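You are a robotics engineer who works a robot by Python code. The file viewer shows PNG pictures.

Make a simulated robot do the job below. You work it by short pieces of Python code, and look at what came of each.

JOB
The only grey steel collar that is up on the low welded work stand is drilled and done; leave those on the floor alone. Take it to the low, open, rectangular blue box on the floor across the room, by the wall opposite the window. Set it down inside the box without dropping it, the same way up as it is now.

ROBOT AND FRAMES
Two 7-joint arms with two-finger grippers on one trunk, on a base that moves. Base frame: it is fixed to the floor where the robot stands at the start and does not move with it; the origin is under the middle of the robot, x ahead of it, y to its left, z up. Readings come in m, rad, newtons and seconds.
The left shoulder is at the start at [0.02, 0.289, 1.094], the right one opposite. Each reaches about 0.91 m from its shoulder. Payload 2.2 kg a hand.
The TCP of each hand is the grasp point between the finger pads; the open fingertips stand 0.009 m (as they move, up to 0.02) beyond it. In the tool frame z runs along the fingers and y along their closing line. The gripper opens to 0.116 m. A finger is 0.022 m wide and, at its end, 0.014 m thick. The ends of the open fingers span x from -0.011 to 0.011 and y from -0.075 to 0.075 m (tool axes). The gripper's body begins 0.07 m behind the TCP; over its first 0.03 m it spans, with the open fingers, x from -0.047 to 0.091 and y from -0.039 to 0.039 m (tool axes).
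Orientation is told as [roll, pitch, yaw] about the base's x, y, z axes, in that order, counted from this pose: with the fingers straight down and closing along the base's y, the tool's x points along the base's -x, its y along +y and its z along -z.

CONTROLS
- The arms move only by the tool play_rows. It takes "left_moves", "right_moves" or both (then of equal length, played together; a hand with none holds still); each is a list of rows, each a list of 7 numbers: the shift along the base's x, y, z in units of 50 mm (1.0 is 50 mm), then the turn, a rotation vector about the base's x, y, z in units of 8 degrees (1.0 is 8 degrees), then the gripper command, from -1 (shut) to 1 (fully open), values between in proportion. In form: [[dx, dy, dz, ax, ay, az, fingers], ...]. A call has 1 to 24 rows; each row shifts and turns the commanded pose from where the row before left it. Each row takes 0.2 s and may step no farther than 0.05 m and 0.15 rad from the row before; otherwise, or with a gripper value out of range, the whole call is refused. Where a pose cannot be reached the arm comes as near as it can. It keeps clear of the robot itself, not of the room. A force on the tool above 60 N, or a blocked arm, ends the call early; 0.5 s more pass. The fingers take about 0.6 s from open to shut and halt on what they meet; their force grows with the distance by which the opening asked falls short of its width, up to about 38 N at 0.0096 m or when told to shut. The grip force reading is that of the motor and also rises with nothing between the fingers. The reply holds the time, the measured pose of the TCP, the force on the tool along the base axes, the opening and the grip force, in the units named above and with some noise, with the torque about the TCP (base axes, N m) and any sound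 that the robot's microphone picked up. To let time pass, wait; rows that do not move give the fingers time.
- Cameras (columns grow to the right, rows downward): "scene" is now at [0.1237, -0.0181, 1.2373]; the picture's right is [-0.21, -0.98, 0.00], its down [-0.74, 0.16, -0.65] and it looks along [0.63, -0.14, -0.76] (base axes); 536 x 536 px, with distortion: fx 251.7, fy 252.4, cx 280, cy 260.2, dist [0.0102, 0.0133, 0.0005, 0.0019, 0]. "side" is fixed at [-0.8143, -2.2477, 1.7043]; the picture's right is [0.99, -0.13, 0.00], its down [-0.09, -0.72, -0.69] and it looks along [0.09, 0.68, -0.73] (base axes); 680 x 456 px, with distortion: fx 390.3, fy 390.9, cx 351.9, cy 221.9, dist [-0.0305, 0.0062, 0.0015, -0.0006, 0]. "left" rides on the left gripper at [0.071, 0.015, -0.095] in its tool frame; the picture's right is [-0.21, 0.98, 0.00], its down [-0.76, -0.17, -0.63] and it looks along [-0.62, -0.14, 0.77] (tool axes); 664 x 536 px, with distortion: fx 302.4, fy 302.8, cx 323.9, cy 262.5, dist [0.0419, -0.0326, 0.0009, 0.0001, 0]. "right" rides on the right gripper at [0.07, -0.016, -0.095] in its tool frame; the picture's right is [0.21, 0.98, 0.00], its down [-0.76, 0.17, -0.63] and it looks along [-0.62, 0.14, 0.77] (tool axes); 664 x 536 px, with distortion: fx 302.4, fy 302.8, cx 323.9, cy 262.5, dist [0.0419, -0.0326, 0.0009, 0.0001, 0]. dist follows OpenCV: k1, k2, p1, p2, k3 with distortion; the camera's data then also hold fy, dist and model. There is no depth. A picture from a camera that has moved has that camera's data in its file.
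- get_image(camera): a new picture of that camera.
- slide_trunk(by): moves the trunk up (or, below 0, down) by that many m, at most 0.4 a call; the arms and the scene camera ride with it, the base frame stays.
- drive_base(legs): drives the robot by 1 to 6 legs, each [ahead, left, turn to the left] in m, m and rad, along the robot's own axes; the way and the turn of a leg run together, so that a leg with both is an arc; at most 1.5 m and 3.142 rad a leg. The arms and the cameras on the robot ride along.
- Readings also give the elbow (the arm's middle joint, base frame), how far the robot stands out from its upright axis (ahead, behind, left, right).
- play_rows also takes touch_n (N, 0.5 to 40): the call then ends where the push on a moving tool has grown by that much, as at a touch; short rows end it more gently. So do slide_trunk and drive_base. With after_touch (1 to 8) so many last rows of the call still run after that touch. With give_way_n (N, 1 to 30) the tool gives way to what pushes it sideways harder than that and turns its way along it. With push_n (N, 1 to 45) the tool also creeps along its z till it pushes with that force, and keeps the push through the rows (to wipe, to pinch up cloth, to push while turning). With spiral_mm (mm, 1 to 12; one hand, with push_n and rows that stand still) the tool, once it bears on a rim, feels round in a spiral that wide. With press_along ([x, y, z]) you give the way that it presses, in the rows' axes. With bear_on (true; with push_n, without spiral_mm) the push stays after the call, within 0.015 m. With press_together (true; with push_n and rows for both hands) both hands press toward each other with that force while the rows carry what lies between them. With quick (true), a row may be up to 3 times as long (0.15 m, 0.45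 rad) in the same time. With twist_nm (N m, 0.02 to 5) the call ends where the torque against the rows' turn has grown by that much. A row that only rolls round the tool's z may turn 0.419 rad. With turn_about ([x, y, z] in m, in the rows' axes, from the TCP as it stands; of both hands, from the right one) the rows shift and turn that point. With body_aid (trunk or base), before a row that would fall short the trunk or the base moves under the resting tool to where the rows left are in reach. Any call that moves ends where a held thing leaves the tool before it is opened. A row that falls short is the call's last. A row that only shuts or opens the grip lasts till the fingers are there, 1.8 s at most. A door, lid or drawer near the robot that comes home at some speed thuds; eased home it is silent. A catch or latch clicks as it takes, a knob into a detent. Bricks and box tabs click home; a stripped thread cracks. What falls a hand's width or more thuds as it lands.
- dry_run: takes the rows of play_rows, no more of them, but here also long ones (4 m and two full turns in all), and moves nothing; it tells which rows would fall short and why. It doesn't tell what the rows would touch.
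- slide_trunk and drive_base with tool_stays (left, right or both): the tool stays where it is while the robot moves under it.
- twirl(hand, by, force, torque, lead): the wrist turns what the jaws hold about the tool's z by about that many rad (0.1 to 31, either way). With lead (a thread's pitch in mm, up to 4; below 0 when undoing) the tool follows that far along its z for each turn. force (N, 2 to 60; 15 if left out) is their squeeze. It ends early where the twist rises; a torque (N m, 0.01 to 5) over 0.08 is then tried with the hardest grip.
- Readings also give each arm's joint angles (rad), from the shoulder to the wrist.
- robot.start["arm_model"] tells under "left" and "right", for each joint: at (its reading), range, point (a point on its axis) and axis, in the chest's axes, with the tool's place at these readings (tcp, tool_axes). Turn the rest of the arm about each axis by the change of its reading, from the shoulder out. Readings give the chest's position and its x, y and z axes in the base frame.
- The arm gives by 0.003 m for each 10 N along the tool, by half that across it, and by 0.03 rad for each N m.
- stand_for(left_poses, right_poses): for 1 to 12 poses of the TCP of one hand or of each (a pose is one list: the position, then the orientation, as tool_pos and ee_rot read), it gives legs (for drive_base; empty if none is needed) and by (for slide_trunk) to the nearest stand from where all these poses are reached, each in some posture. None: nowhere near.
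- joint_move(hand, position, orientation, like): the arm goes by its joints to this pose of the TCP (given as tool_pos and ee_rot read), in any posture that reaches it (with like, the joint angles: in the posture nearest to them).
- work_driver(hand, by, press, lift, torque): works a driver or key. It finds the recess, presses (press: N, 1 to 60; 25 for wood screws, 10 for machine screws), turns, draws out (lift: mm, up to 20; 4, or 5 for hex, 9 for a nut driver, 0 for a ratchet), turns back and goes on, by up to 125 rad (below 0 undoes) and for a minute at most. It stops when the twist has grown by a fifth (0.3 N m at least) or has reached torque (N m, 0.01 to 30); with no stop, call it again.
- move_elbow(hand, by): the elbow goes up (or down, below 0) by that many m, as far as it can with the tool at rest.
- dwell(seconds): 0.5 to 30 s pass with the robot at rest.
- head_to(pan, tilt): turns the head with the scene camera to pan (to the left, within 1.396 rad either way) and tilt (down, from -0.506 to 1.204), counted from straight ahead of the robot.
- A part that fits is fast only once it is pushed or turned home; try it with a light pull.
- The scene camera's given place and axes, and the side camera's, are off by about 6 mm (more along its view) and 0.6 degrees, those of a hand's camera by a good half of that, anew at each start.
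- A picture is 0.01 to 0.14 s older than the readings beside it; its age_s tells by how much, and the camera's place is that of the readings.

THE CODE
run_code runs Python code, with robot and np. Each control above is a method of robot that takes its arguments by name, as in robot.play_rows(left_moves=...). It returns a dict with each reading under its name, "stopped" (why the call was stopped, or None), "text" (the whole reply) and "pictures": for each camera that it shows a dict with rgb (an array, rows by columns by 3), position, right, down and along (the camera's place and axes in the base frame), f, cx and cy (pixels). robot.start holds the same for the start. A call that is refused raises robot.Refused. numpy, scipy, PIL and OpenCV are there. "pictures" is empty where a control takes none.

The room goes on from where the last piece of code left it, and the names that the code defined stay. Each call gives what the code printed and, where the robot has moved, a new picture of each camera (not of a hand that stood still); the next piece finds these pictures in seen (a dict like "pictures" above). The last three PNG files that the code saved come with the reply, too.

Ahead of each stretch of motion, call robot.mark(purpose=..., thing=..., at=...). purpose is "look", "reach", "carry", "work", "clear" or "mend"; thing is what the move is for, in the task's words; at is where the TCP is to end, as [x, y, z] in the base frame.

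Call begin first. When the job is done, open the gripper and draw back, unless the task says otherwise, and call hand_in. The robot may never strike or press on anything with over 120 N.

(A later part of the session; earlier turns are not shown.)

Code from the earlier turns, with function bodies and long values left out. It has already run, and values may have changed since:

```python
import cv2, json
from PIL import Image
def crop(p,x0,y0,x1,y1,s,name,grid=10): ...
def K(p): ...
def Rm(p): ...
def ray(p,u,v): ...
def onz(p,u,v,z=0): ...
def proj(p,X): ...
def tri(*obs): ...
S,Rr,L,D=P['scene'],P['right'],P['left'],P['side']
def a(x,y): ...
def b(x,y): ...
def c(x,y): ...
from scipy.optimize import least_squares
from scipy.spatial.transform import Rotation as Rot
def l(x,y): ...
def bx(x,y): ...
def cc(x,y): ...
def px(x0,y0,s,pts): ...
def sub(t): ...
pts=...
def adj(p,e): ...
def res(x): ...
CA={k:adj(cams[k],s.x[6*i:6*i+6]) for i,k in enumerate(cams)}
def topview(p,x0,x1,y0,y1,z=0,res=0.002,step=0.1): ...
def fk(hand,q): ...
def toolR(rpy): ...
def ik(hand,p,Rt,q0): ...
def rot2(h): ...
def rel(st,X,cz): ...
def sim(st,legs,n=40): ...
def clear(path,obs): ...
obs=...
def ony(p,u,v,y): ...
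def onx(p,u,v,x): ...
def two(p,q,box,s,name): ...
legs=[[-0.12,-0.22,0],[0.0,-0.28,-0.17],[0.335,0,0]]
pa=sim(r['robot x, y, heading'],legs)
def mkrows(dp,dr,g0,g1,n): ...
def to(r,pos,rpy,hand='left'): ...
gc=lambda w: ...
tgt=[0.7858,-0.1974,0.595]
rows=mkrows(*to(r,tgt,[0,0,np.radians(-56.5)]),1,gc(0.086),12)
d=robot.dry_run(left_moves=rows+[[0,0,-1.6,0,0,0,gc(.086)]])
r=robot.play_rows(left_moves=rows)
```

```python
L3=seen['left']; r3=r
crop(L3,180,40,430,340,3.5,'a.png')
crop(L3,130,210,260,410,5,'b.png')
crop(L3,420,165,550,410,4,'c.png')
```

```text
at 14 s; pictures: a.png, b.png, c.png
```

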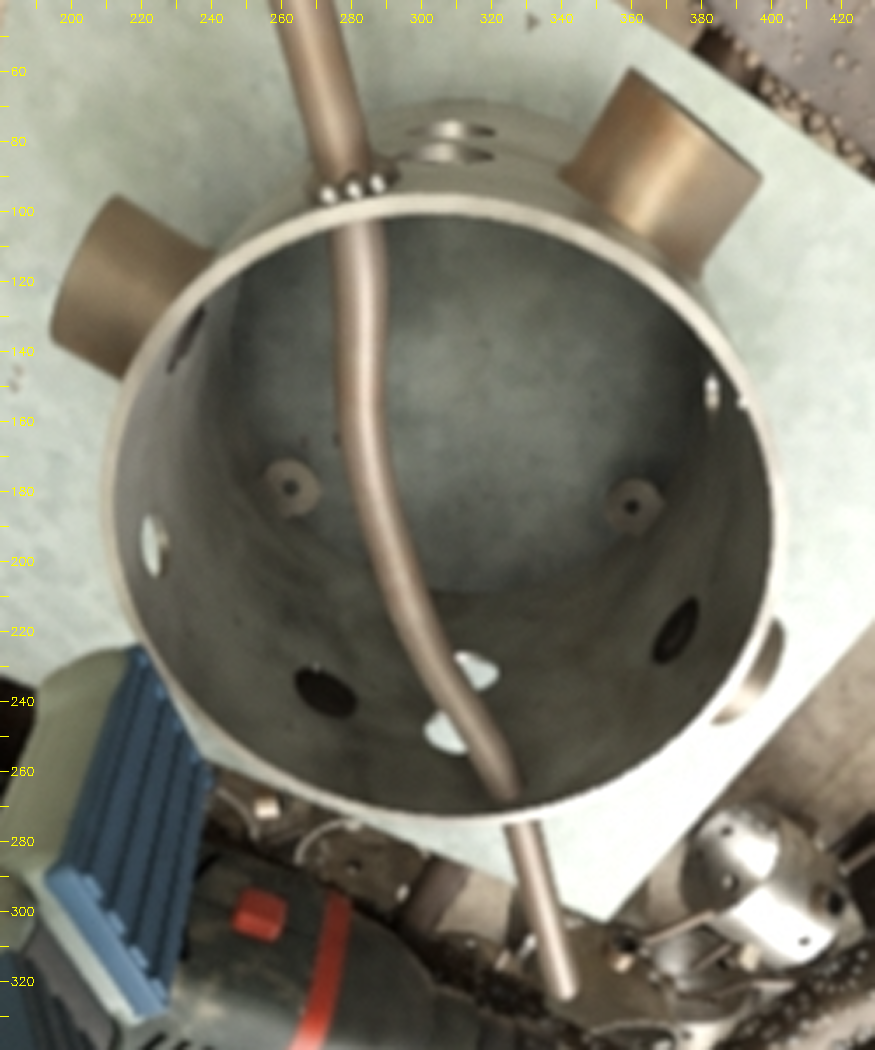

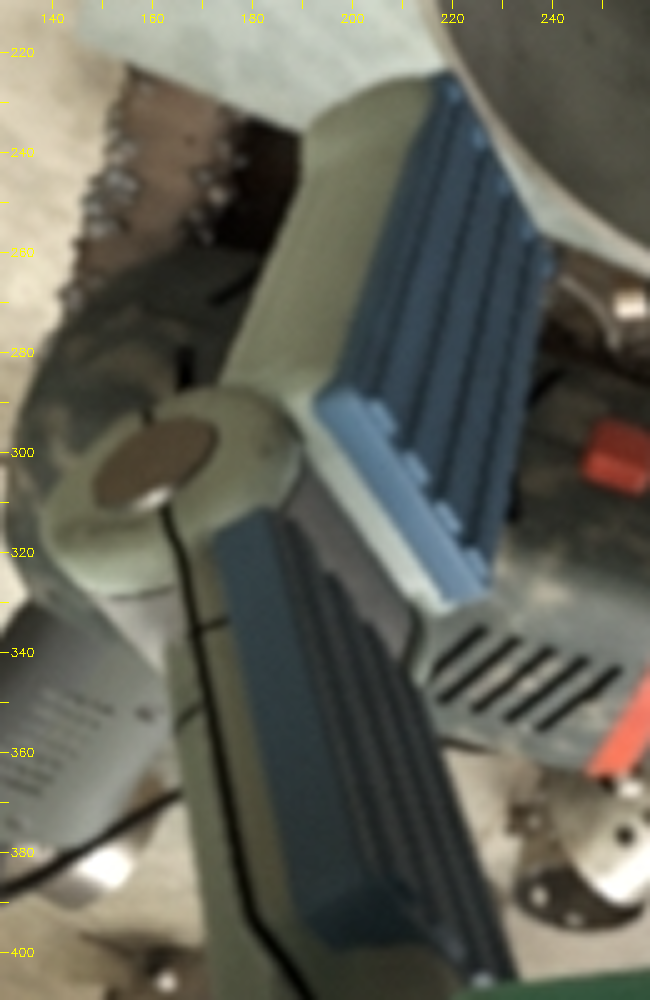

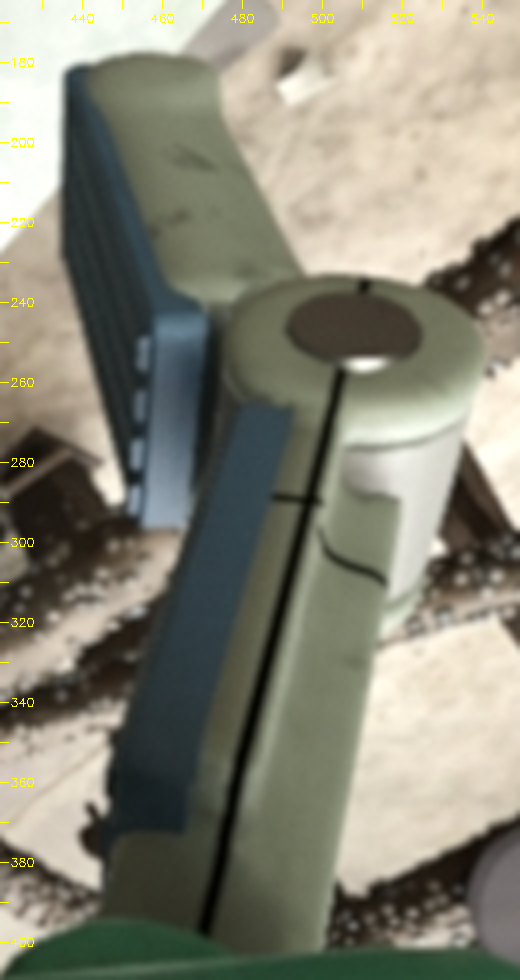

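```python
def toolcam(p,r,hand='left'):
    M=toolR(r[hand+'_ee_rot']); q=dict(p); q['position']=M.T@(p['position']-np.array(r[hand+'_tool_pos']))
    for k in('right','down','along'): q[k]=M.T@p[k]
    return q
LT=toolcam(L3,r3); print(LT['position'])
for n,q,x in [('tip near',(450,72),.011),('tip far',(555,250),-.011),('top near',(352,388),.011),('top far',(490,585),-.011),('outer tip',(302,140),.011),('outer top',(222,380),.011),('pin',(154,464),.012),('knuckle out',(42,535),.012)]:
    print('-y',n,onx(LT,*px(130,210,5,[q])[0],x))
for n,q,x in [('tip near',(66,68),.011),('tip far',(62,245),-.011),('top near',(145,320),.011),('top far',(130,520),-.011),('outer tip',(217,75),.011),('outer top',(303,270),.011),('pin',(354,331),.012),('knuckle out',(486,360),.012)]:
    print('+y',n,onx(LT,*px(420,165,4,[q])[0],x))
rim3=px(180,40,3.5,[(440,203),(340,212),(250,250),(170,320),(122,410),(107,500),(125,610),(190,715),(270,780),(360,813),(440,822),(530,813),(630,772),(720,695),(770,600),(780,510),(755,410),(700,325),(620,255),(530,215)])
for z in (.536,.54,.544):
    Q=np.array([onz(L3,*q,z) for q in rim3])
    f=least_squares(lambda c:np.hypot(Q[:,0]-c[0],Q[:,1]-c[1])-c[2],[.77,-.2,.05]); 
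    M=toolR(r3['left_ee_rot']);t=np.array(r3['left_tool_pos'])
    print(z,f.x,np.std(f.fun),M.T@(np.r_[f.x[:2],z]-t))
for q in px(180,40,3.5,[(305,10),(345,170),(358,240),(360,340),(360,420),(375,510),(400,590),(440,680),(500,785),(522,830),(565,990),(350,510),(398,505)]):
    print(M.T@(onz(L3,*q,.531)-t))
print(tri((L3,*px(180,40,3.5,[(565,990)])[0]),(CA['R'],*pts['rodR']['R']),(CA['S'],*pts['rodR']['S'])))
```

```text
[ 0.0722  0.0155 -0.0943]
-y tip near [ 0.011  -0.0454  0.0217]
-y tip far [-0.011  -0.0448  0.0229]
-y top near [ 0.011  -0.0407 -0.0198]
-y top far [-0.011  -0.0405 -0.0193]
-y outer tip [ 0.011  -0.0571  0.0146]
-y outer top [ 0.011  -0.0516 -0.0166]
-y pin [ 0.012  -0.0522 -0.0254]
-y knuckle out [ 0.012  -0.0576 -0.0303]
+y tip near [0.011  0.0487 0.0216]
+y tip far [-0.011   0.0489  0.0223]
+y top near [ 0.011   0.0429 -0.02  ]
+y top far [-0.011   0.0429 -0.0197]
+y outer tip [0.011  0.0605 0.0143]
+y outer top [ 0.011   0.0552 -0.0172]
+y pin [ 0.012   0.0547 -0.0261]
+y knuckle out [ 0.012   0.0606 -0.031 ]
0.536 [ 0.7785 -0.2091  0.0543] 0.0004751512864629118 [-0.0084 -0.0123  0.0621]
0.54 [ 0.778  -0.207   0.0529] 0.00046300684463625885 [-0.0063 -0.0116  0.0581]
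0.544 [ 0.7775 -0.2049  0.0516] 0.00045086240280970964 [-0.0043 -0.0109  0.0541]
[ 0.0674 -0.0105  0.0673]
[ 0.0499 -0.011   0.0672]
[ 0.0415 -0.0119  0.0672]
[ 0.0288 -0.0156  0.0672]
[ 0.0175 -0.0191  0.0672]
[ 0.0029 -0.0211  0.0672]
[-0.012  -0.0211  0.0671]
[-0.0314 -0.0191  0.0671]
[-0.0579 -0.0137  0.067 ]
[-0.0705 -0.0119  0.067 ]
[-0.1218 -0.0122  0.0669]
[ 0.0038 -0.0251  0.0672]
[ 0.003  -0.0172  0.0672]
(array([ 0.8397, -0.3039,  0.5303]), [0.0017, 0.0026, 0.004])
at 14 s; pictures: none, as the robot has not moved
```

```python
dp=M@np.array([-0.006,0.0074,0]); dp[2]=0.527-t[2]
robot.mark(purpose="reach",thing="grey steel collar on the work stand",at=list(t+dp))
rows=mkrows([dp[0],dp[1],-0.028],[0,0,0],gc(.086),gc(.086),3)+mkrows([0,0,dp[2]+0.028],[0,0,0],gc(.086),gc(.086),5)
r=robot.play_rows(left_moves=rows,touch_n=8); print(r['text'])
```

```text
clock: 17.1
left_tool_pos: [0.794, -0.195, 0.5255]
left_ee_rot: [-0.003, 0.002, -0.986]
left_wrist_force: [0.9, 0.1, 0.2]
left_wrist_torque: [-0.01, 0.01, 0.02]
left_width: 0.0831
left_grasp_force: 0.0
left_joint angles: [1.299, 0.476, 0.616, 0.75, -0.778, -0.707, -0.794]
left_elbow: [0.5563, -0.1751, 0.9774]
right_tool_pos: [0.4918, -0.885, 0.7424]
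right_ee_rot: [0.002, 0.002, -0.165]
right_wrist_force: [-0.3, -0.1, 0.2]
right_wrist_torque: [0.0, -0.01, 0.02]
right_width: 0.1143
right_grasp_force: 0.1
right_joint angles: [2.215, -0.042, 0.019, 2.15, 0.206, -0.061, -0.159]
right_elbow: [0.4354, -0.8764, 1.2855]
left joints allow a turn about the tool's z of: [2.269, -4.189]
trunk travel left (down, up): [-0.237, 0.253]
robot x, y, heading: [0.1563, -0.5563, -0.169]
stands out: [0.62, 0.297, 0.545, 0.347]
chest position: [0.1615, -0.5519, 1.0935]
chest axes: [[0.9863, -0.1646, -0.0046], [0.1646, 0.9864, -0.0014], [0.0048, 0.0006, 1.0]]
head pan, tilt: [-0.209, 0.86]
stops so far: 1
at 17 s; pictures: scene, left, side
```

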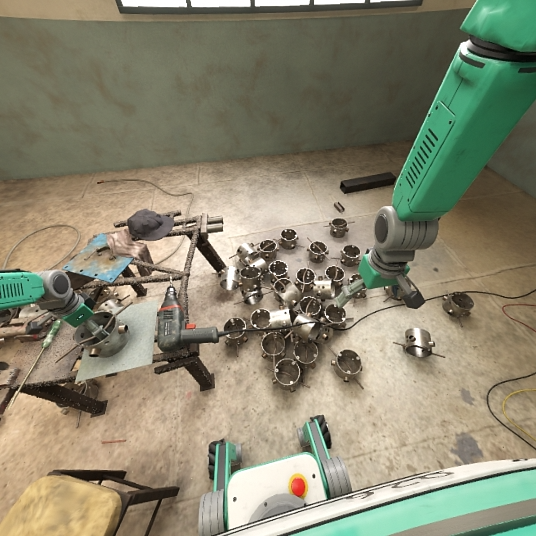

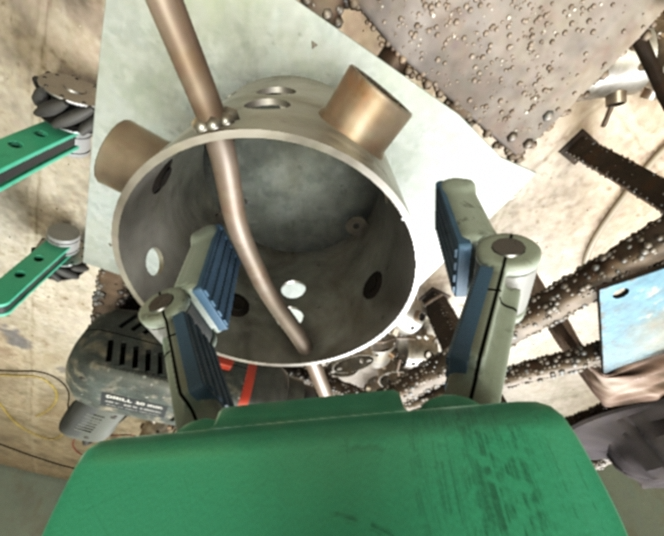

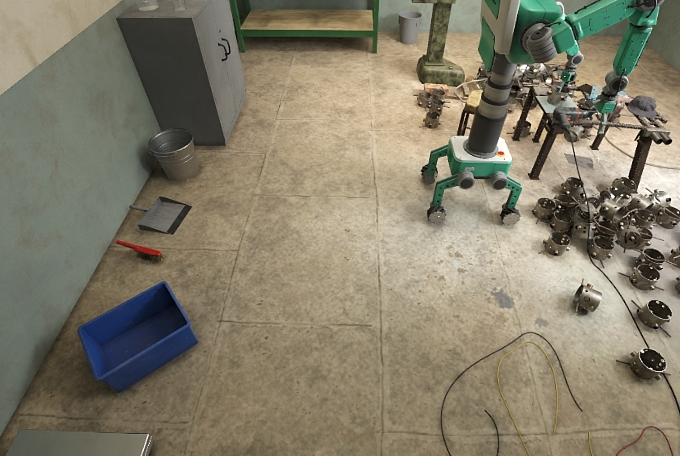

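```python
L4=seen['left']; r4=r
r=robot.play_rows(left_moves=[[0,0,0,0,0,0,gc(.066)],[0,0,0,0,0,0,-1],[0,0,0,0,0,0,-1]]); print(r['text'])
```

```text
clock: 18.9
left_tool_pos: [0.7939, -0.1955, 0.526]
left_ee_rot: [-0.007, -0.001, -0.983]
left_wrist_force: [0.8, -0.5, 0.5]
left_mean force: [-0.12, -0.25, 0.67]
left_wrist_torque: [-0.19, 0.14, 0.07]
left_width: 0.0667
left_grasp_force: 36.7
left_joint angles: [1.299, 0.478, 0.62, 0.752, -0.775, -0.709, -0.799]
left_elbow: [0.5563, -0.1751, 0.9774]
right_tool_pos: [0.4917, -0.8849, 0.7425]
right_ee_rot: [0.002, 0.002, -0.165]
right_wrist_force: [-0.6, 1.0, 0.5]
right_mean force: [0.06, -0.29, -0.04]
right_wrist_torque: [0.0, -0.02, 0.02]
right_width: 0.1143
right_grasp_force: 0.0
right_joint angles: [2.215, -0.042, 0.019, 2.15, 0.206, -0.061, -0.159]
right_elbow: [0.4354, -0.8764, 1.2855]
left joints allow a turn about the tool's z of: [2.269, -4.189]
trunk travel left (down, up): [-0.237, 0.253]
robot x, y, heading: [0.1563, -0.5563, -0.169]
stands out: [0.619, 0.297, 0.545, 0.347]
chest position: [0.1614, -0.552, 1.0935]
chest axes: [[0.9864, -0.1646, -0.0045], [0.1646, 0.9864, -0.0013], [0.0047, 0.0006, 1.0]]
head pan, tilt: [-0.209, 0.86]
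stops so far: 1
at 19 s; pictures: scene, left, side
```

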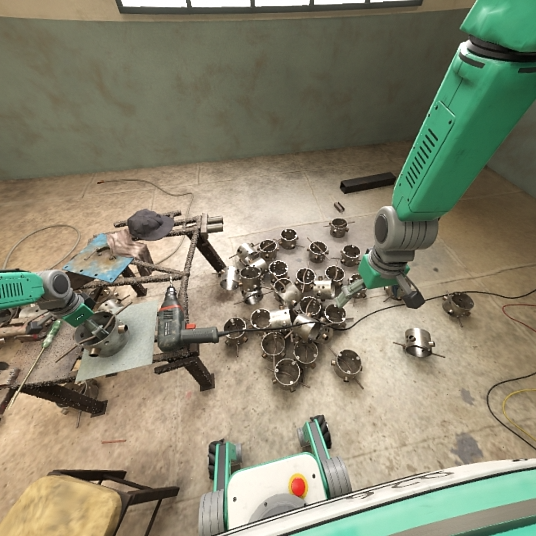

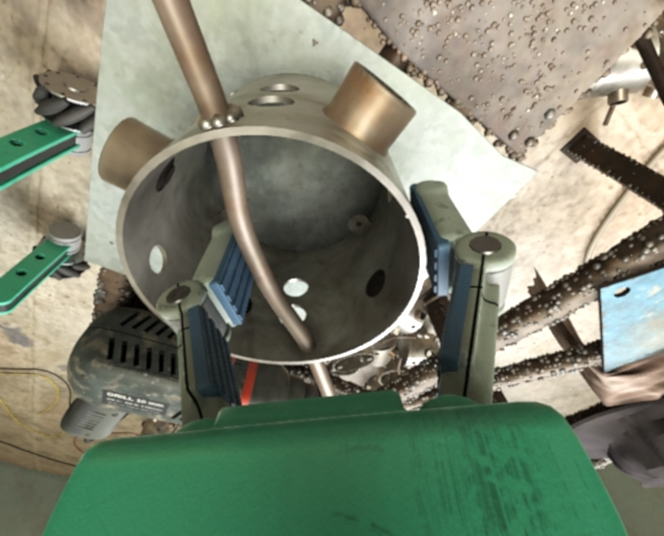

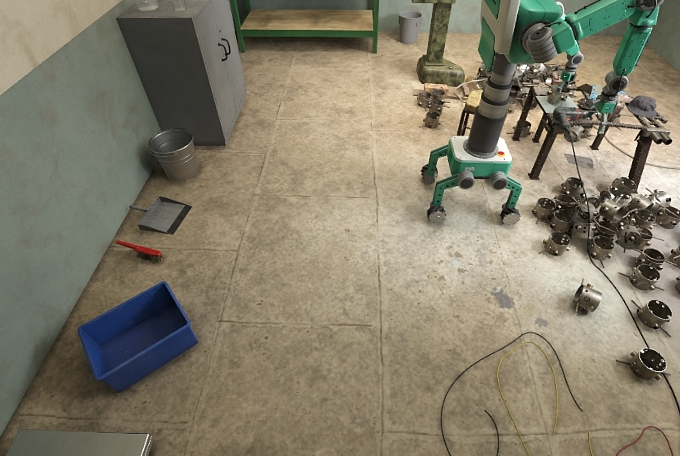

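```python
L5=seen['left']; r5=r
robot.mark(purpose="carry",thing="grey steel collar",at=[0.794,-0.195,0.60])
r=robot.play_rows(left_moves=mkrows([0,0,0.075],[0,0,0],-1,-1,6)); print(r['text'])
```

```text
clock: 20.6
left_tool_pos: [0.7945, -0.1959, 0.6006]
left_ee_rot: [-0.002, 0.0, -0.983]
left_wrist_force: [-1.0, -0.4, -6.4]
left_wrist_torque: [0.04, -0.09, -0.02]
left_width: 0.0667
left_grasp_force: 36.8
left_joint angles: [1.541, 0.565, 0.532, 1.049, -0.876, -0.693, -0.656]
left_elbow: [0.5647, -0.1445, 1.0574]
right_tool_pos: [0.492, -0.8848, 0.7424]
right_ee_rot: [0.002, 0.002, -0.165]
right_wrist_force: [-0.3, -0.1, 0.3]
right_wrist_torque: [0.02, 0.02, -0.01]
right_width: 0.1143
right_grasp_force: 0.0
right_joint angles: [2.211, -0.04, 0.019, 2.15, 0.204, -0.058, -0.161]
right_elbow: [0.4388, -0.8768, 1.2864]
left joints allow a turn about the tool's z of: [2.443, -4.538]
trunk travel left (down, up): [-0.237, 0.253]
robot x, y, heading: [0.1563, -0.5563, -0.169]
stands out: [0.623, 0.297, 0.552, 0.347]
chest position: [0.1619, -0.5512, 1.0945]
chest axes: [[0.9863, -0.1646, -0.0052], [0.1646, 0.9864, -0.0022], [0.0055, 0.0013, 1.0]]
head pan, tilt: [-0.209, 0.86]
stops so far: 1
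at 21 s; pictures: scene, left, side
```

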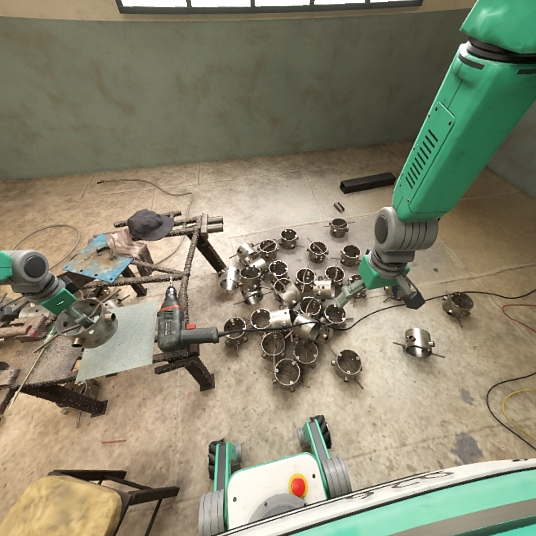

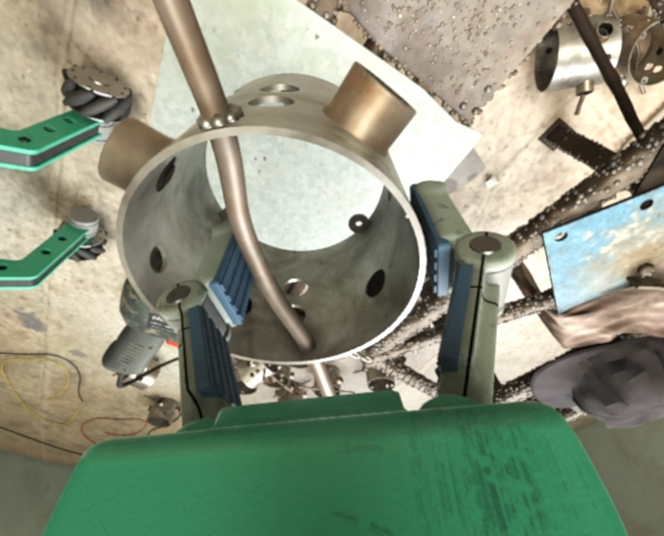

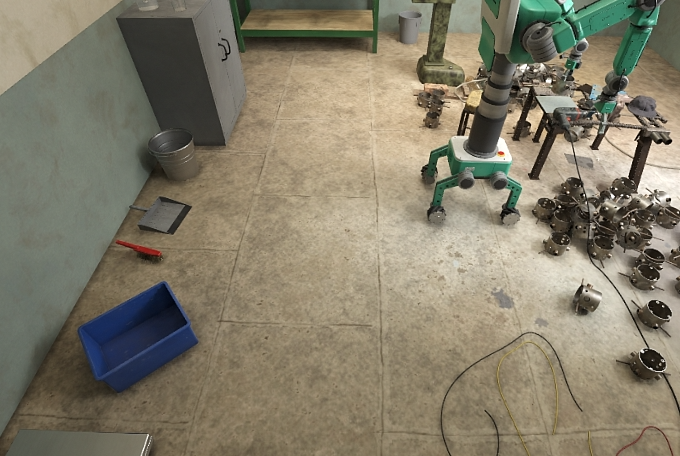

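```python
Dc=CA['D']
rimpx=[sub(bx(*q)) for q in [(102,412),(628,118),(790,385),(222,727)]]
botpx=[sub(bx(833,492)),sub(bx(352,798))]; inpx=sub(bx(242,515))
def boxpts(x):
    cx,cy,th,hl,hw,h,ins=x
    f=lambda a,b,z:np.r_[np.array([cx,cy])+rot2(th)@[a,b],z]
    return [f(-hl,hw,h),f(hl,hw,h),f(hl,-hw,h),f(-hl,-hw,h),f(hl-ins,-hw+ins,0),f(-hl+ins,-hw+ins,0),f(-hl+ins+.004,hw-ins-.004,.005)]
for cam in (D,Dc):
    fb=least_squares(lambda x:(proj(cam,boxpts(x))-np.array(rimpx+botpx+[inpx])).ravel(),[-1.64,-1.3,.56,.2,.15,.18,.015]); print(fb.x,np.abs(fb.fun).max())
B=fb.x; BP=np.array(boxpts(B))
edge=np.vstack([np.linspace(BP[i,:2],BP[(i+1)%4,:2],20) for i in range(4)])
print('brush',onz(Dc,163,257),'pan',onz(Dc,192,207),onz(Dc,175,234))
def cl(st,E):
    d=np.abs((E-st[:2])@rot2(st[2]))-[.28,.245]; return np.linalg.norm(np.maximum(d,0),axis=1).min()
oth=np.array([onz(Dc,163,257)[:2],onz(Dc,192,207)[:2],onz(Dc,175,234)[:2]])
for hd in (122,135,150,165):
  for rl in [(0.12,0.61),(0.2,0.57),(0.26,0.52)]:
    h=np.radians(hd); st=np.r_[B[:2]-rot2(h)@rl,h]
    q,e_=ik('left',np.r_[rl[0]-.006,rl[1],0.075-0.865],toolR([0,0,B[2]+np.pi-h]),[.5,.3,.3,.8,0,0,0])
    print(hd,rl,st,round(cl(st,edge),3),round(cl(st,oth),3),q,round(e_,4))
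```

```text
[-1.6481 -1.3035  0.5651  0.198   0.1501  0.1725  0.0129] 0.6213432741178622
[-1.6378 -1.2988  0.5598  0.1979  0.15    0.1727  0.013 ] 0.6516301006245726
brush [-1.6695 -0.7765  0.    ] pan [-1.5654 -0.3905 -0.    ] [-1.6323 -0.6091  0.    ]
122 (0.12, 0.61) [-1.0569 -1.0773  2.1293] 0.167 0.321 [ 0.3823  0.8227  1.0113  0.7658  0.3168 -0.1284  0.0566] 0.0
122 (0.2, 0.57) [-1.0484 -1.1664  2.1293] 0.127 0.387 [ 0.6103  0.6939  0.6828  0.7788  0.3501 -0.1189  0.293 ] 0.0
122 (0.26, 0.52) [-1.059  -1.2438  2.1293] 0.077 0.44 [ 0.7445  0.5409  0.4441  0.7821  0.4118 -0.1183  0.4787] 0.0
135 (0.12, 0.61) [-1.1216 -0.9524  2.3562] 0.139 0.232 [ 0.3698  0.8278  1.0462  0.7658  0.2102 -0.1256 -0.0885] 0.0
135 (0.2, 0.57) [-1.0933 -1.0372  2.3562] 0.101 0.312 [ 0.6024  0.701   0.7117  0.7787  0.2442 -0.116   0.149 ] 0.0
135 (0.26, 0.52) [-1.0862 -1.115   2.3562] 0.066 0.372 [ 0.7397  0.5492  0.47    0.782   0.3083 -0.1149  0.3326] 0.0
150 (0.12, 0.61) [-1.2289 -0.8306  2.618 ] 0.12 0.129 [ 0.3557  0.8331  1.0849  0.7658  0.089  -0.1239 -0.2562] 0.0
150 (0.2, 0.57) [-1.1796 -0.9052  2.618 ] 0.08 0.209 [ 0.5933  0.7088  0.7442  0.7787  0.1216 -0.1139 -0.0157] 0.0
150 (0.26, 0.52) [-1.1526 -0.9785  2.618 ] 0.036 0.269 [ 0.734   0.5583  0.4994  0.7819  0.1865 -0.1122  0.1673] 0.0
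165 (0.12, 0.61) [-1.364  -0.7407  2.8798] 0.118 0.006 [ 0.3418  0.8378  1.1223  0.7657 -0.029  -0.1235 -0.4261] 0.0
165 (0.2, 0.57) [-1.2971 -0.8     2.8798] 0.078 0.086 [ 0.5841  0.7161  0.776   0.7786 -0.0002 -0.1133 -0.1806] 0.0
165 (0.26, 0.52) [-1.2521 -0.8638  2.8798] 0.028 0.146 [ 0.7281  0.5671  0.5283  0.7819  0.0636 -0.1109  0.0036] 0.0
at 21 s; pictures: none, as the robot has not moved
```

```python
hG=np.radians(145); rl=np.array([0.17,0.59]); Bc=np.array([-1.641,-1.300])
G=np.r_[Bc-rot2(hG)@rl,hG]
st=np.array(r['robot x, y, heading'])
def leg(a,b):
    th=b[2]-a[2]; d=rot2(a[2]+th/2).T@(np.array(b[:2])-a[:2]); k=1 if abs(th)<1e-6 else (th/2)/np.sin(th/2)
    return [float(d[0]*k),float(d[1]*k),float(th)]
W1=sim(st,[[-0.36,0,0]])[-1]; W2=np.r_[W1[:2]+0.42*(G[:2]-W1[:2]),hG]
legs=[[-0.36,0,0],leg(W1,W2),leg(W2,G)]; pa=sim(st,legs); print(legs,pa[-1],G)
print(clear(pa[20:],obs),min(cl(p,edge) for p in pa),min(cl(p,oth) for p in pa))
print(np.array([np.r_[p,p[:2]+rot2(p[2])@rl,p[:2]+rot2(p[2])@[.385,-.273]] for p in pa[::10]]))
carry=np.r_[st[:2]+rot2(st[2])@rl,0.62]; yawc=st[2]+(0.562+np.pi-hG)
dp,dr=to(r,carry,[0,0,yawc]); print(carry,dp,dr)
rows=mkrows(dp,dr,-1,-1,21)
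print(robot.dry_run(left_moves=rows)['text'])
print('stool top',tri((CA['S'],180+372/4,300+125/4),(CA['R'],446,201),(CA['L'],160,101)))
```

```text
[[-0.36, 0, 0], [-0.43799559563402896, 0.42608170775586135, 2.699727415391778], [0.31915610899225033, 0.5197651650018641, 0.0]] [-1.1634 -0.9142  2.5307] [-1.1633 -0.9142  2.5307]
{'stoolN': 0.196, 'stoolR': 0.141, 'stoolL': 0.399, 'col1': 0.293, 'rod1': 0.263, 'rod2': 0.3, 'foot': 0.377} 0.10142927974836885 0.21356792618916548
[[ 0.1563 -0.5563 -0.169   0.4231 -0.0033  0.4899 -0.8902]
 [ 0.0676 -0.5412 -0.169   0.3344  0.0118  0.4012 -0.875 ]
 [-0.0211 -0.526  -0.169   0.2457  0.027   0.3125 -0.8599]
 [-0.1099 -0.5109 -0.169   0.157   0.0421  0.2237 -0.8448]
 [-0.1986 -0.4957 -0.169   0.0682  0.0573  0.135  -0.8296]
 [-0.322  -0.4107  0.5059 -0.4593  0.1878  0.147  -0.4629]
 [-0.4716 -0.4215  1.1809 -0.9526 -0.04   -0.0727 -0.1691]
 [-0.5816 -0.5233  1.8558 -1.1956 -0.526  -0.4278 -0.0771]
 [-0.6038 -0.6715  2.5307 -1.0815 -1.0573 -0.7626 -0.2271]
 [-0.7437 -0.7322  2.5307 -1.2214 -1.118  -0.9025 -0.2878]
 [-0.8836 -0.7929  2.5307 -1.3613 -1.1787 -1.0424 -0.3484]
 [-1.0235 -0.8536  2.5307 -1.5012 -1.2394 -1.1823 -0.4091]
 [-1.1634 -0.9142  2.5307 -1.6411 -1.3    -1.3222 -0.4698]]
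[ 0.4231 -0.0033  0.62  ] [-0.3714  0.1926  0.0194] [0.0024 0.     1.9869]
every row is in reach
stool top (array([ 0.4884, -0.0639,  0.4256]), [0.0043, 0.0026, 0.0025])
at 21 s; pictures: scene, side
```

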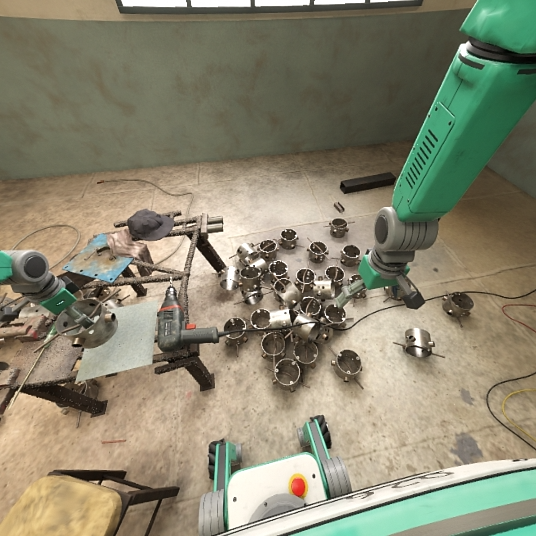

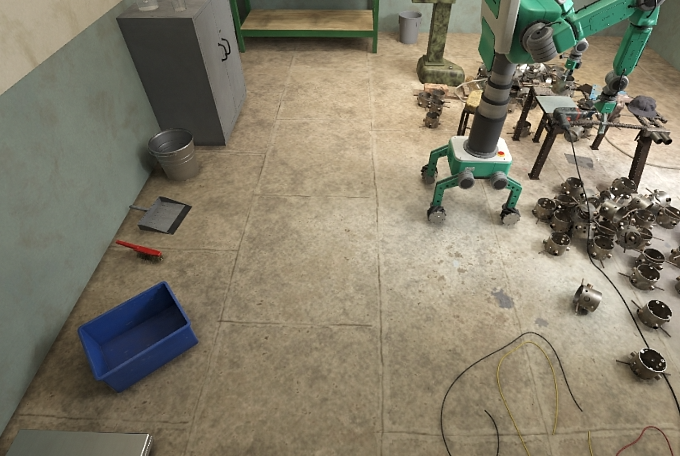

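```python
robot.mark(purpose="carry",thing="grey steel collar",at=list(carry))
r=robot.play_rows(left_moves=rows); print(r['text'])
```

```text
clock: 25.4
left_tool_pos: [0.4212, -0.0054, 0.6217]
left_ee_rot: [0.005, 0.005, 0.999]
left_wrist_force: [-0.8, -0.1, -5.1]
left_wrist_torque: [0.04, 0.09, -0.01]
left_width: 0.0667
left_grasp_force: 36.5
left_joint angles: [2.065, 0.935, -0.506, 2.035, -0.478, 0.197, 0.613]
left_elbow: [0.4633, -0.0053, 1.1684]
right_tool_pos: [0.4919, -0.8848, 0.7424]
right_ee_rot: [0.002, 0.002, -0.165]
right_wrist_force: [-0.2, 0.0, -0.4]
right_wrist_torque: [0.01, 0.0, -0.01]
right_width: 0.1143
right_grasp_force: 0.1
right_joint angles: [2.208, -0.037, 0.017, 2.145, 0.202, -0.061, -0.162]
right_elbow: [0.439, -0.8754, 1.2839]
left joints allow a turn about the tool's z of: [6.283, -4.189]
trunk travel left (down, up): [-0.237, 0.253]
robot x, y, heading: [0.1563, -0.5563, -0.169]
stands out: [0.434, 0.299, 0.672, 0.347]
chest position: [0.1603, -0.55, 1.0926]
chest axes: [[0.9863, -0.1646, -0.0036], [0.1646, 0.9864, -0.0033], [0.0041, 0.0027, 1.0]]
head pan, tilt: [-0.209, 0.86]
stops so far: 1
at 25 s; pictures: scene, left, side
```

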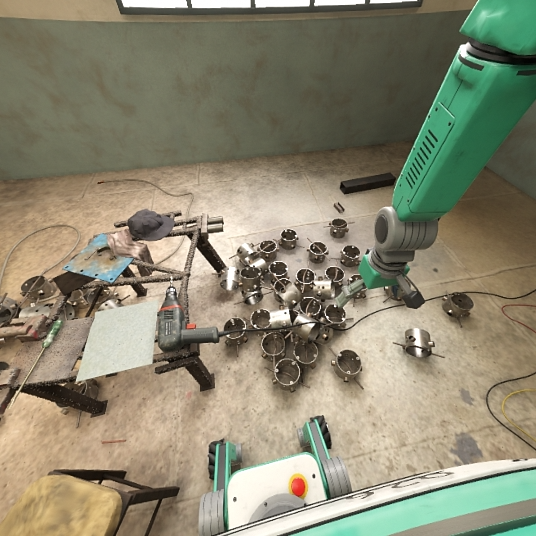

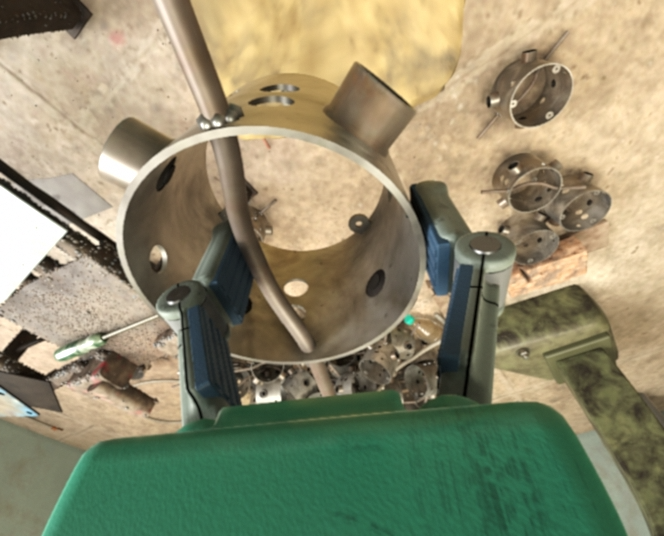

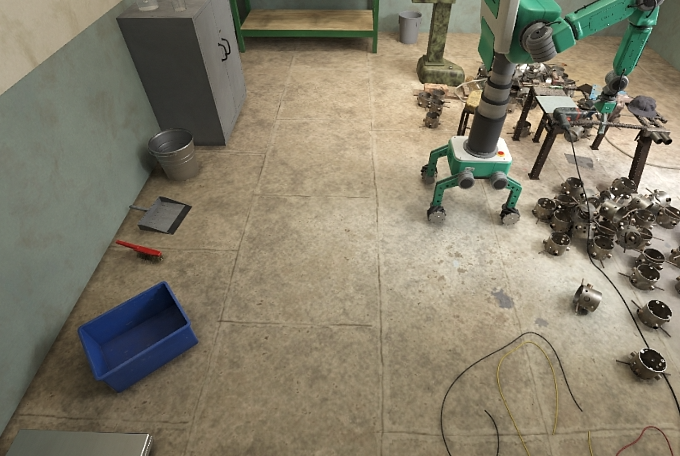

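```python
robot.mark(purpose="carry",thing="grey steel collar",at=[Bc[0],Bc[1],0.62])
r=robot.drive_base(legs=legs[:2]); print(r['robot x, y, heading'],r['stopped'],r['left_width'],r['left_wrist_force'])
if not r['stopped'] and abs(r['left_width']-0.0667)<0.003:
    g=leg(np.array(r['robot x, y, heading']),G); print(g)
    if abs(g[2])<0.3:
        r=robot.drive_base(legs=[g])
print(r['text'])
```

```text
[-0.6165, -0.6659, 2.491] None 0.0667 [-0.2, 0.2, -6.0]
[0.2952056707908999, 0.5230540539714033, 0.03972741539177793]
clock: 37.5
left_tool_pos: [-1.6414, -1.295, 0.6232]
left_ee_rot: [0.006, 0.003, -2.587]
left_wrist_force: [-0.1, 0.0, -5.9]
left_wrist_torque: [-0.08, -0.05, 0.03]
left_width: 0.0667
left_grasp_force: 36.8
left_joint angles: [2.066, 0.927, -0.51, 2.044, -0.475, 0.204, 0.613]
left_elbow: [-1.6836, -1.2761, 1.17]
right_tool_pos: [-1.3274, -0.4709, 0.7416]
right_ee_rot: [0.001, 0.001, 2.533]
right_wrist_force: [-0.1, 0.2, -0.2]
right_wrist_torque: [-0.02, 0.05, 0.01]
right_width: 0.1143
right_grasp_force: 0.0
right_joint angles: [2.206, -0.03, 0.016, 2.145, 0.199, -0.059, -0.166]
right_elbow: [-1.2788, -0.4967, 1.2863]
trunk travel left (down, up): [-0.237, 0.253]
robot x, y, heading: [-1.1662, -0.9158, 2.531]
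stands out: [0.433, 0.307, 0.67, 0.349]
chest position: [-1.1715, -0.9168, 1.0918]
chest axes: [[-0.8206, 0.5715, -0.0033], [-0.5715, -0.8206, -0.0033], [-0.0046, -0.0008, 1.0]]
head pan, tilt: [-0.209, 0.86]
stops so far: 1
at 37 s; pictures: scene, right, left, side
```

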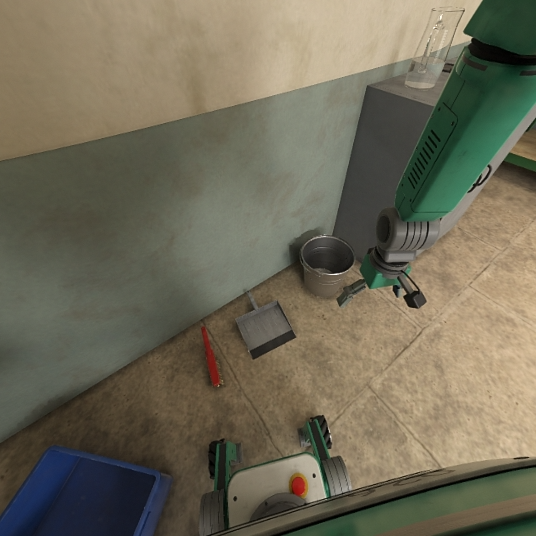

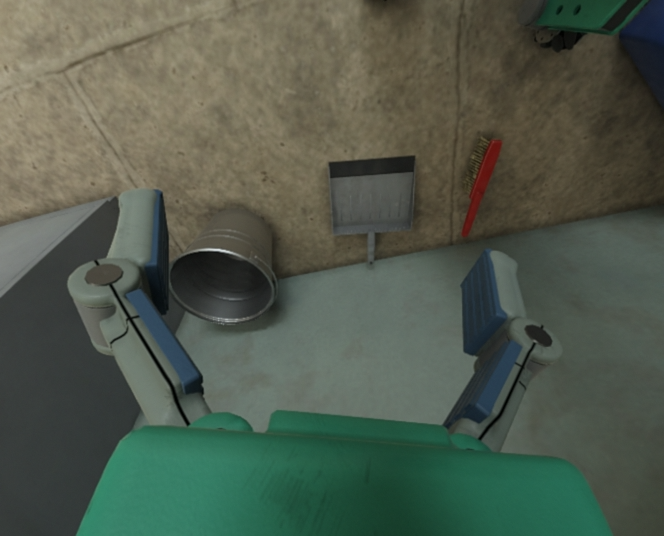

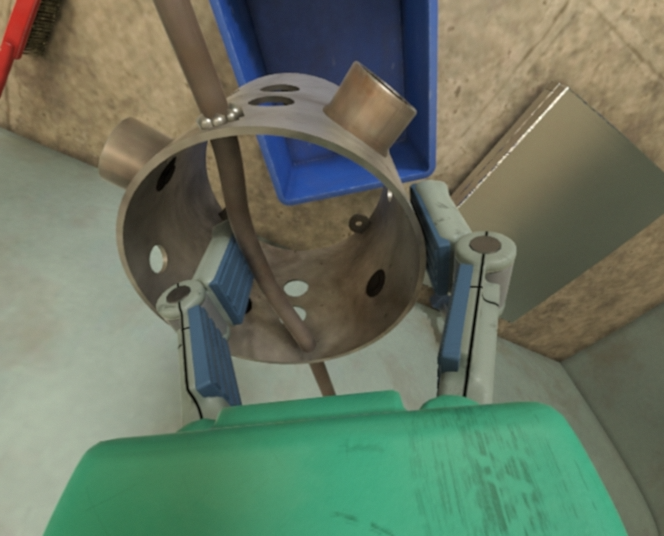

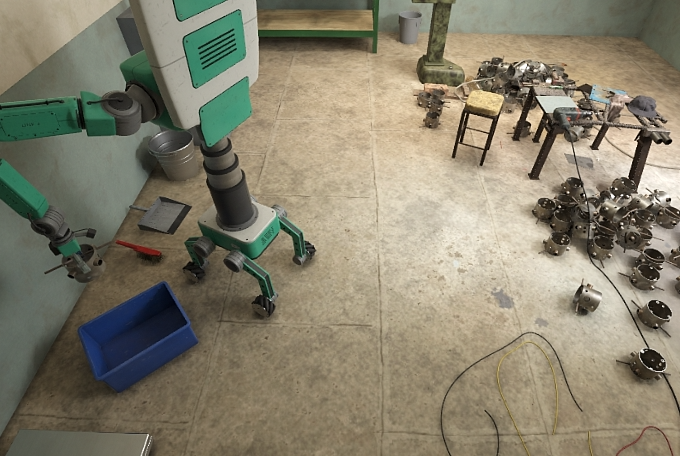

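```python
L6=seen['left'];S6=seen['scene']
print(BP[:4])
print('hand',onz(L6,283,206,.1727),onz(L6,437,177,.1727),onz(L6,438,2,.1727),onz(L6,211,2,.1727))
print('scene',onz(S6,51,444,.1727),onz(S6,174,476,.1727))
for p,n in((L6,'a.png'),(S6,'b.png')):
    im=cv2.convertScaleAbs(p['rgb'].copy(),alpha=1.4)
    for u,v in proj(p,np.c_[edge,np.full(len(edge),.1727)]): 
        if abs(u)<2000 and abs(v)<2000: cv2.circle(im,(int(u),int(v)),1,(255,255,0),-1)
    u,v=proj(p,[*r['left_tool_pos'][:2],0.005])[0]; cv2.circle(im,(int(u),int(v)),4,(255,0,0),-1)
    Image.fromarray(im).save(n)
```

```text
[[-1.8851 -1.2768  0.1727]
 [-1.5497 -1.0667  0.1727]
 [-1.3904 -1.3208  0.1727]
 [-1.7258 -1.531   0.1727]]
hand [-1.8778 -1.2951  0.1727] [-1.7236 -1.5534  0.1727] [-1.5076 -1.4162  0.1727] [-1.6104 -1.1254  0.1727]
scene [-1.8875 -1.2858  0.1727] [-1.5107 -1.0556  0.1727]
at 37 s; pictures: a.png, b.png
```

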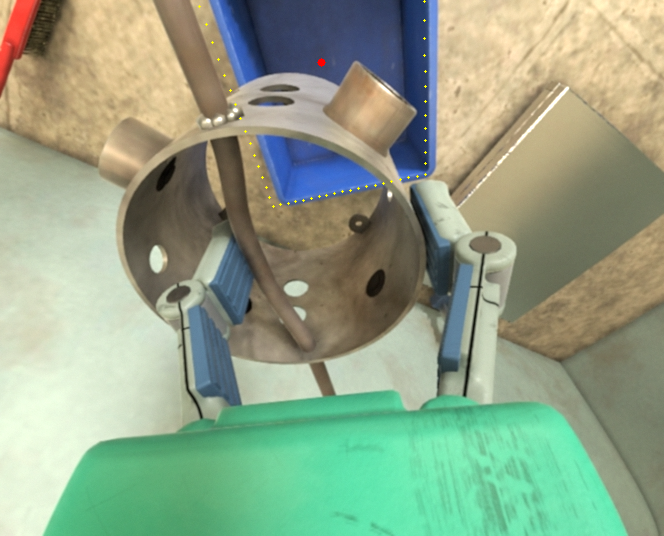

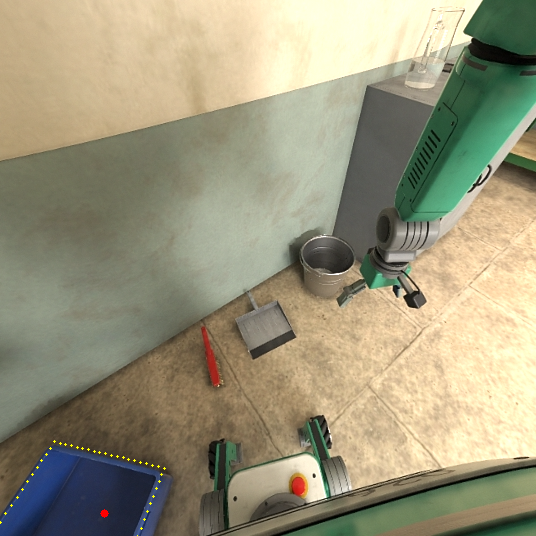

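```python
place=[-1.626,-1.318,0.08]
robot.mark(purpose="carry",thing="grey steel collar",at=place)
r=robot.slide_trunk(by=-0.23); print(r['left_tool_pos'],r['stopped'],r['left_width'],r['left_wrist_force'])
dp,dr=to(r,[place[0],place[1],0.115],[0,0,-2.585]); rows=mkrows(dp,dr,-1,-1,11)
d=robot.dry_run(left_moves=rows+[[0,0,-0.9,0,0,0,-1]]); print(d['text'])
if not r['stopped'] and d['text'].startswith('every row is in reach'):
    r=robot.play_rows(left_moves=rows); print(r['text'])
```

```text
[-1.6425, -1.2976, 0.3918] None 0.0667 [-0.5, 0.5, -5.9]
every row is in reach
clock: 43.5
left_tool_pos: [-1.6243, -1.3167, 0.1158]
left_ee_rot: [-0.006, -0.001, -2.586]
left_wrist_force: [0.2, 0.5, -5.7]
left_wrist_torque: [-0.11, -0.03, -0.03]
left_width: 0.0667
left_grasp_force: 36.6
left_joint angles: [0.642, 0.932, 0.794, 1.101, -0.679, 0.045, 0.703]
left_elbow: [-1.6077, -1.3002, 0.6625]
right_tool_pos: [-1.3278, -0.4712, 0.5123]
right_ee_rot: [0.0, 0.001, 2.533]
right_wrist_force: [0.1, -0.2, 1.3]
right_wrist_torque: [0.03, 0.02, 0.04]
right_width: 0.1143
right_grasp_force: 0.1
right_joint angles: [2.206, -0.037, 0.017, 2.142, 0.18, -0.063, -0.14]
right_elbow: [-1.2793, -0.5009, 1.0564]
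left joints allow a turn about the tool's z of: [6.283, -4.712]
trunk travel left (down, up): [-0.007, 0.483]
robot x, y, heading: [-1.1663, -0.9162, 2.531]
stands out: [0.433, 0.307, 0.66, 0.348]
chest position: [-1.1699, -0.9163, 0.8636]
chest axes: [[-0.8206, 0.5715, -0.0031], [-0.5715, -0.8206, -0.0033], [-0.0044, -0.0009, 1.0]]
head pan, tilt: [-0.209, 0.86]
stops so far: 1
at 44 s; pictures: scene, right, left, side
```

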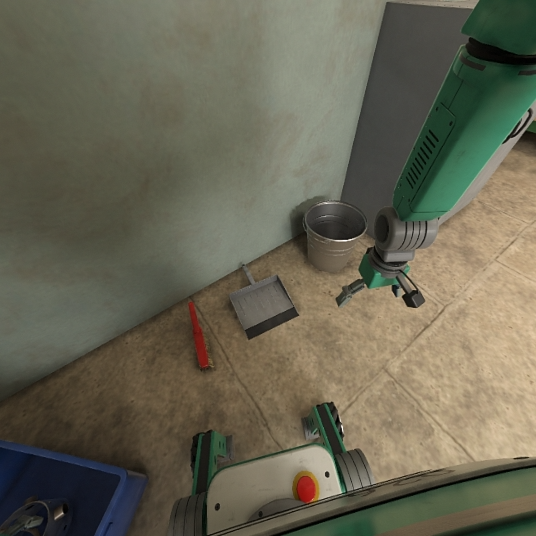

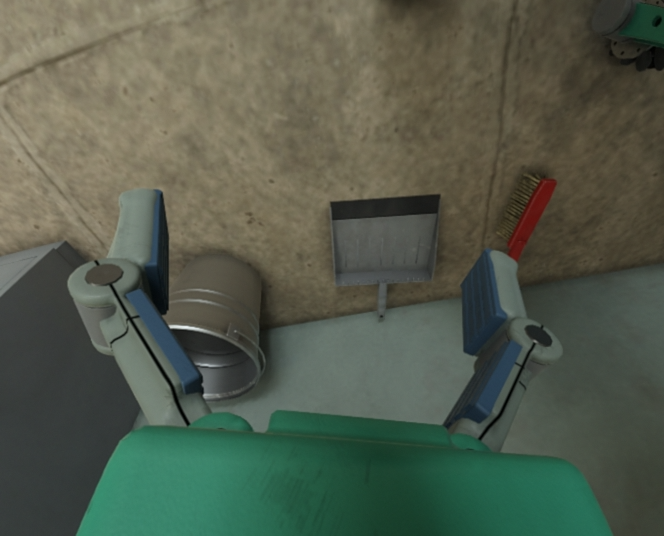

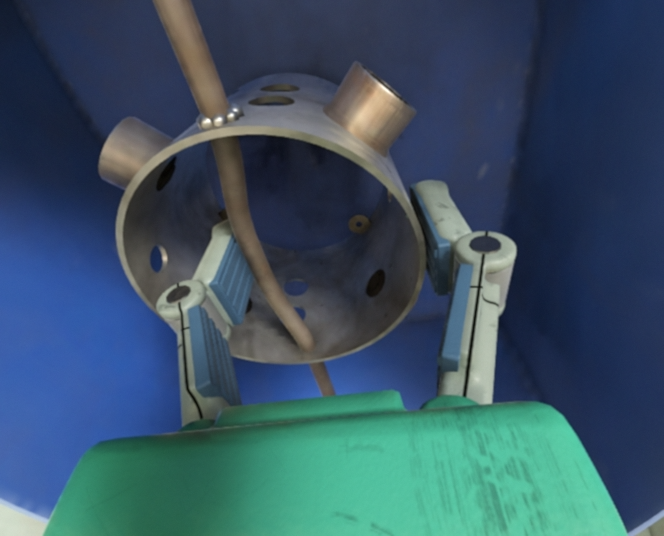

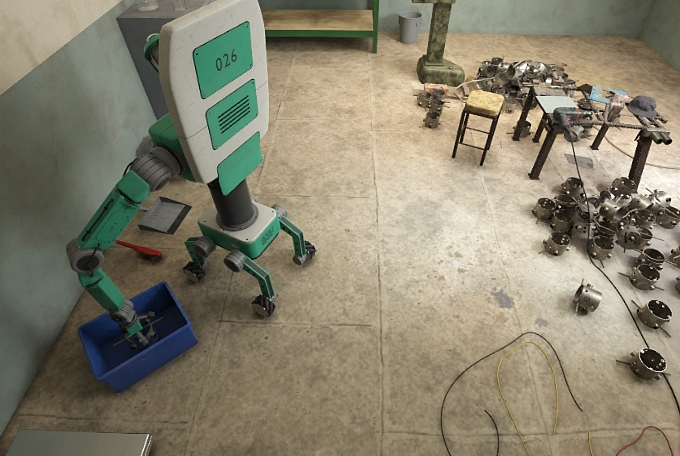

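```python
rows=[[0,0,-0.1,0,0,0,-1]]*5+[[0,0,-0.04,0,0,0,-1]]*12
r=robot.play_rows(left_moves=rows,touch_n=5); print(r['text'])
```

```text
clock: 46.7
left_tool_pos: [-1.6255, -1.3171, 0.0798]
left_ee_rot: [-0.006, 0.001, -2.586]
left_wrist_force: [-0.3, 0.7, -4.7]
left_wrist_torque: [-0.12, -0.03, 0.0]
left_width: 0.0667
left_grasp_force: 36.1
left_joint angles: [0.414, 0.866, 1.122, 0.876, -0.728, -0.077, 0.604]
left_elbow: [-1.5706, -1.3014, 0.6224]
right_tool_pos: [-1.3278, -0.4713, 0.5122]
right_ee_rot: [0.0, 0.001, 2.532]
right_wrist_force: [0.0, 1.2, 0.7]
right_wrist_torque: [-0.02, 0.0, 0.0]
right_width: 0.1143
right_grasp_force: 0.1
right_joint angles: [2.206, -0.038, 0.019, 2.142, 0.182, -0.065, -0.14]
right_elbow: [-1.2793, -0.5009, 1.0564]
left joints allow a turn about the tool's z of: [4.014, -4.014]
trunk travel left (down, up): [-0.007, 0.483]
robot x, y, heading: [-1.1663, -0.9162, 2.531]
stands out: [0.433, 0.307, 0.646, 0.348]
chest position: [-1.1697, -0.9161, 0.8636]
chest axes: [[-0.8206, 0.5715, -0.003], [-0.5715, -0.8206, -0.0029], [-0.0042, -0.0007, 1.0]]
head pan, tilt: [-0.209, 0.86]
stops so far: 1
stopped in row 13 (left hand): the force on the tool changed by as much as was asked; the commanded pose now lies on the row's line, as far along as the tool got
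at 47 s; pictures: scene, left, side
```

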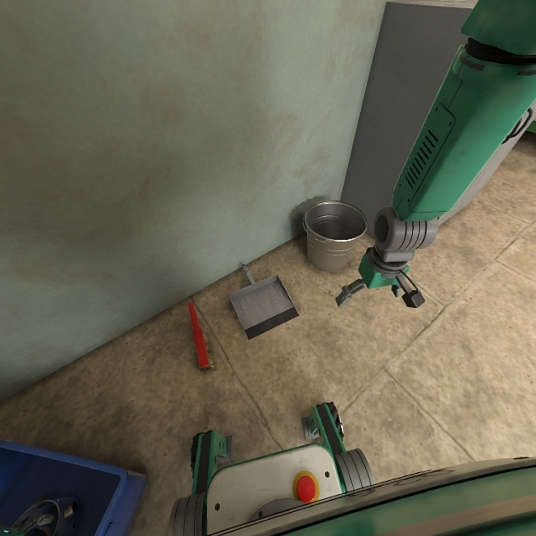

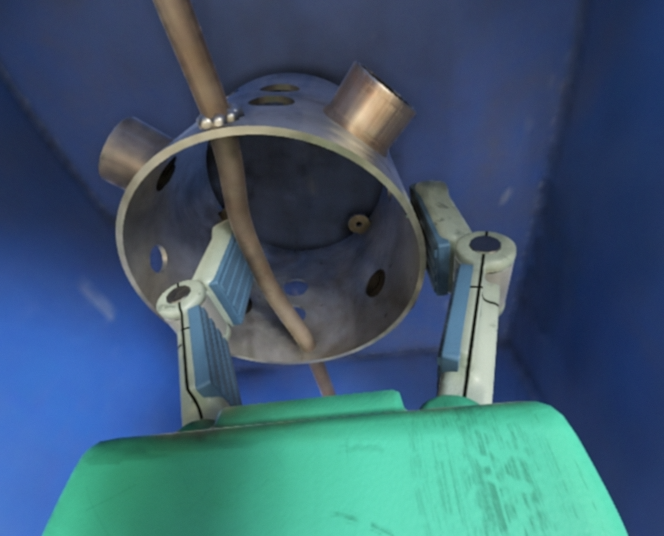

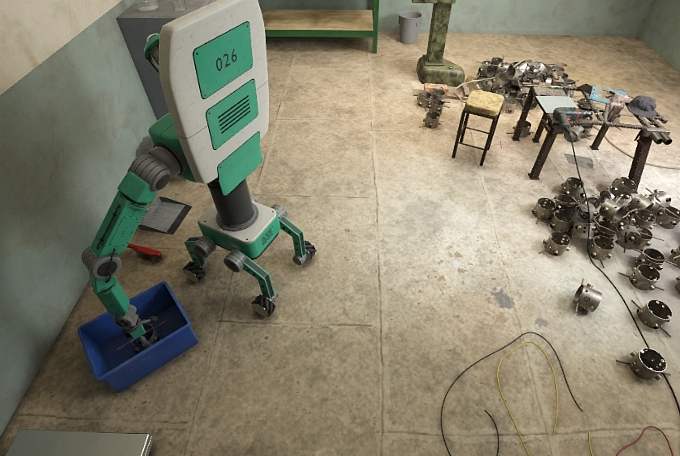

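```python
r=robot.play_rows(left_moves=[[0,0,-0.03,0,0,0,-1],[0,0,0,0,0,0,-1]]); print(r['left_tool_pos'],r['left_wrist_force'],r['stopped'])
if r['left_wrist_force'][2]>-3:
    robot.mark(purpose="clear",thing="grey steel collar",at=[-1.6255,-1.317,0.38])
    r=robot.play_rows(left_moves=[[0,0,0,0,0,0,gc(.086)]]*2); print(r['text'])
```

```text
[-1.6249, -1.3166, 0.0784] [-1.3, 1.2, -3.9] None
at 47 s; pictures: scene, side
```

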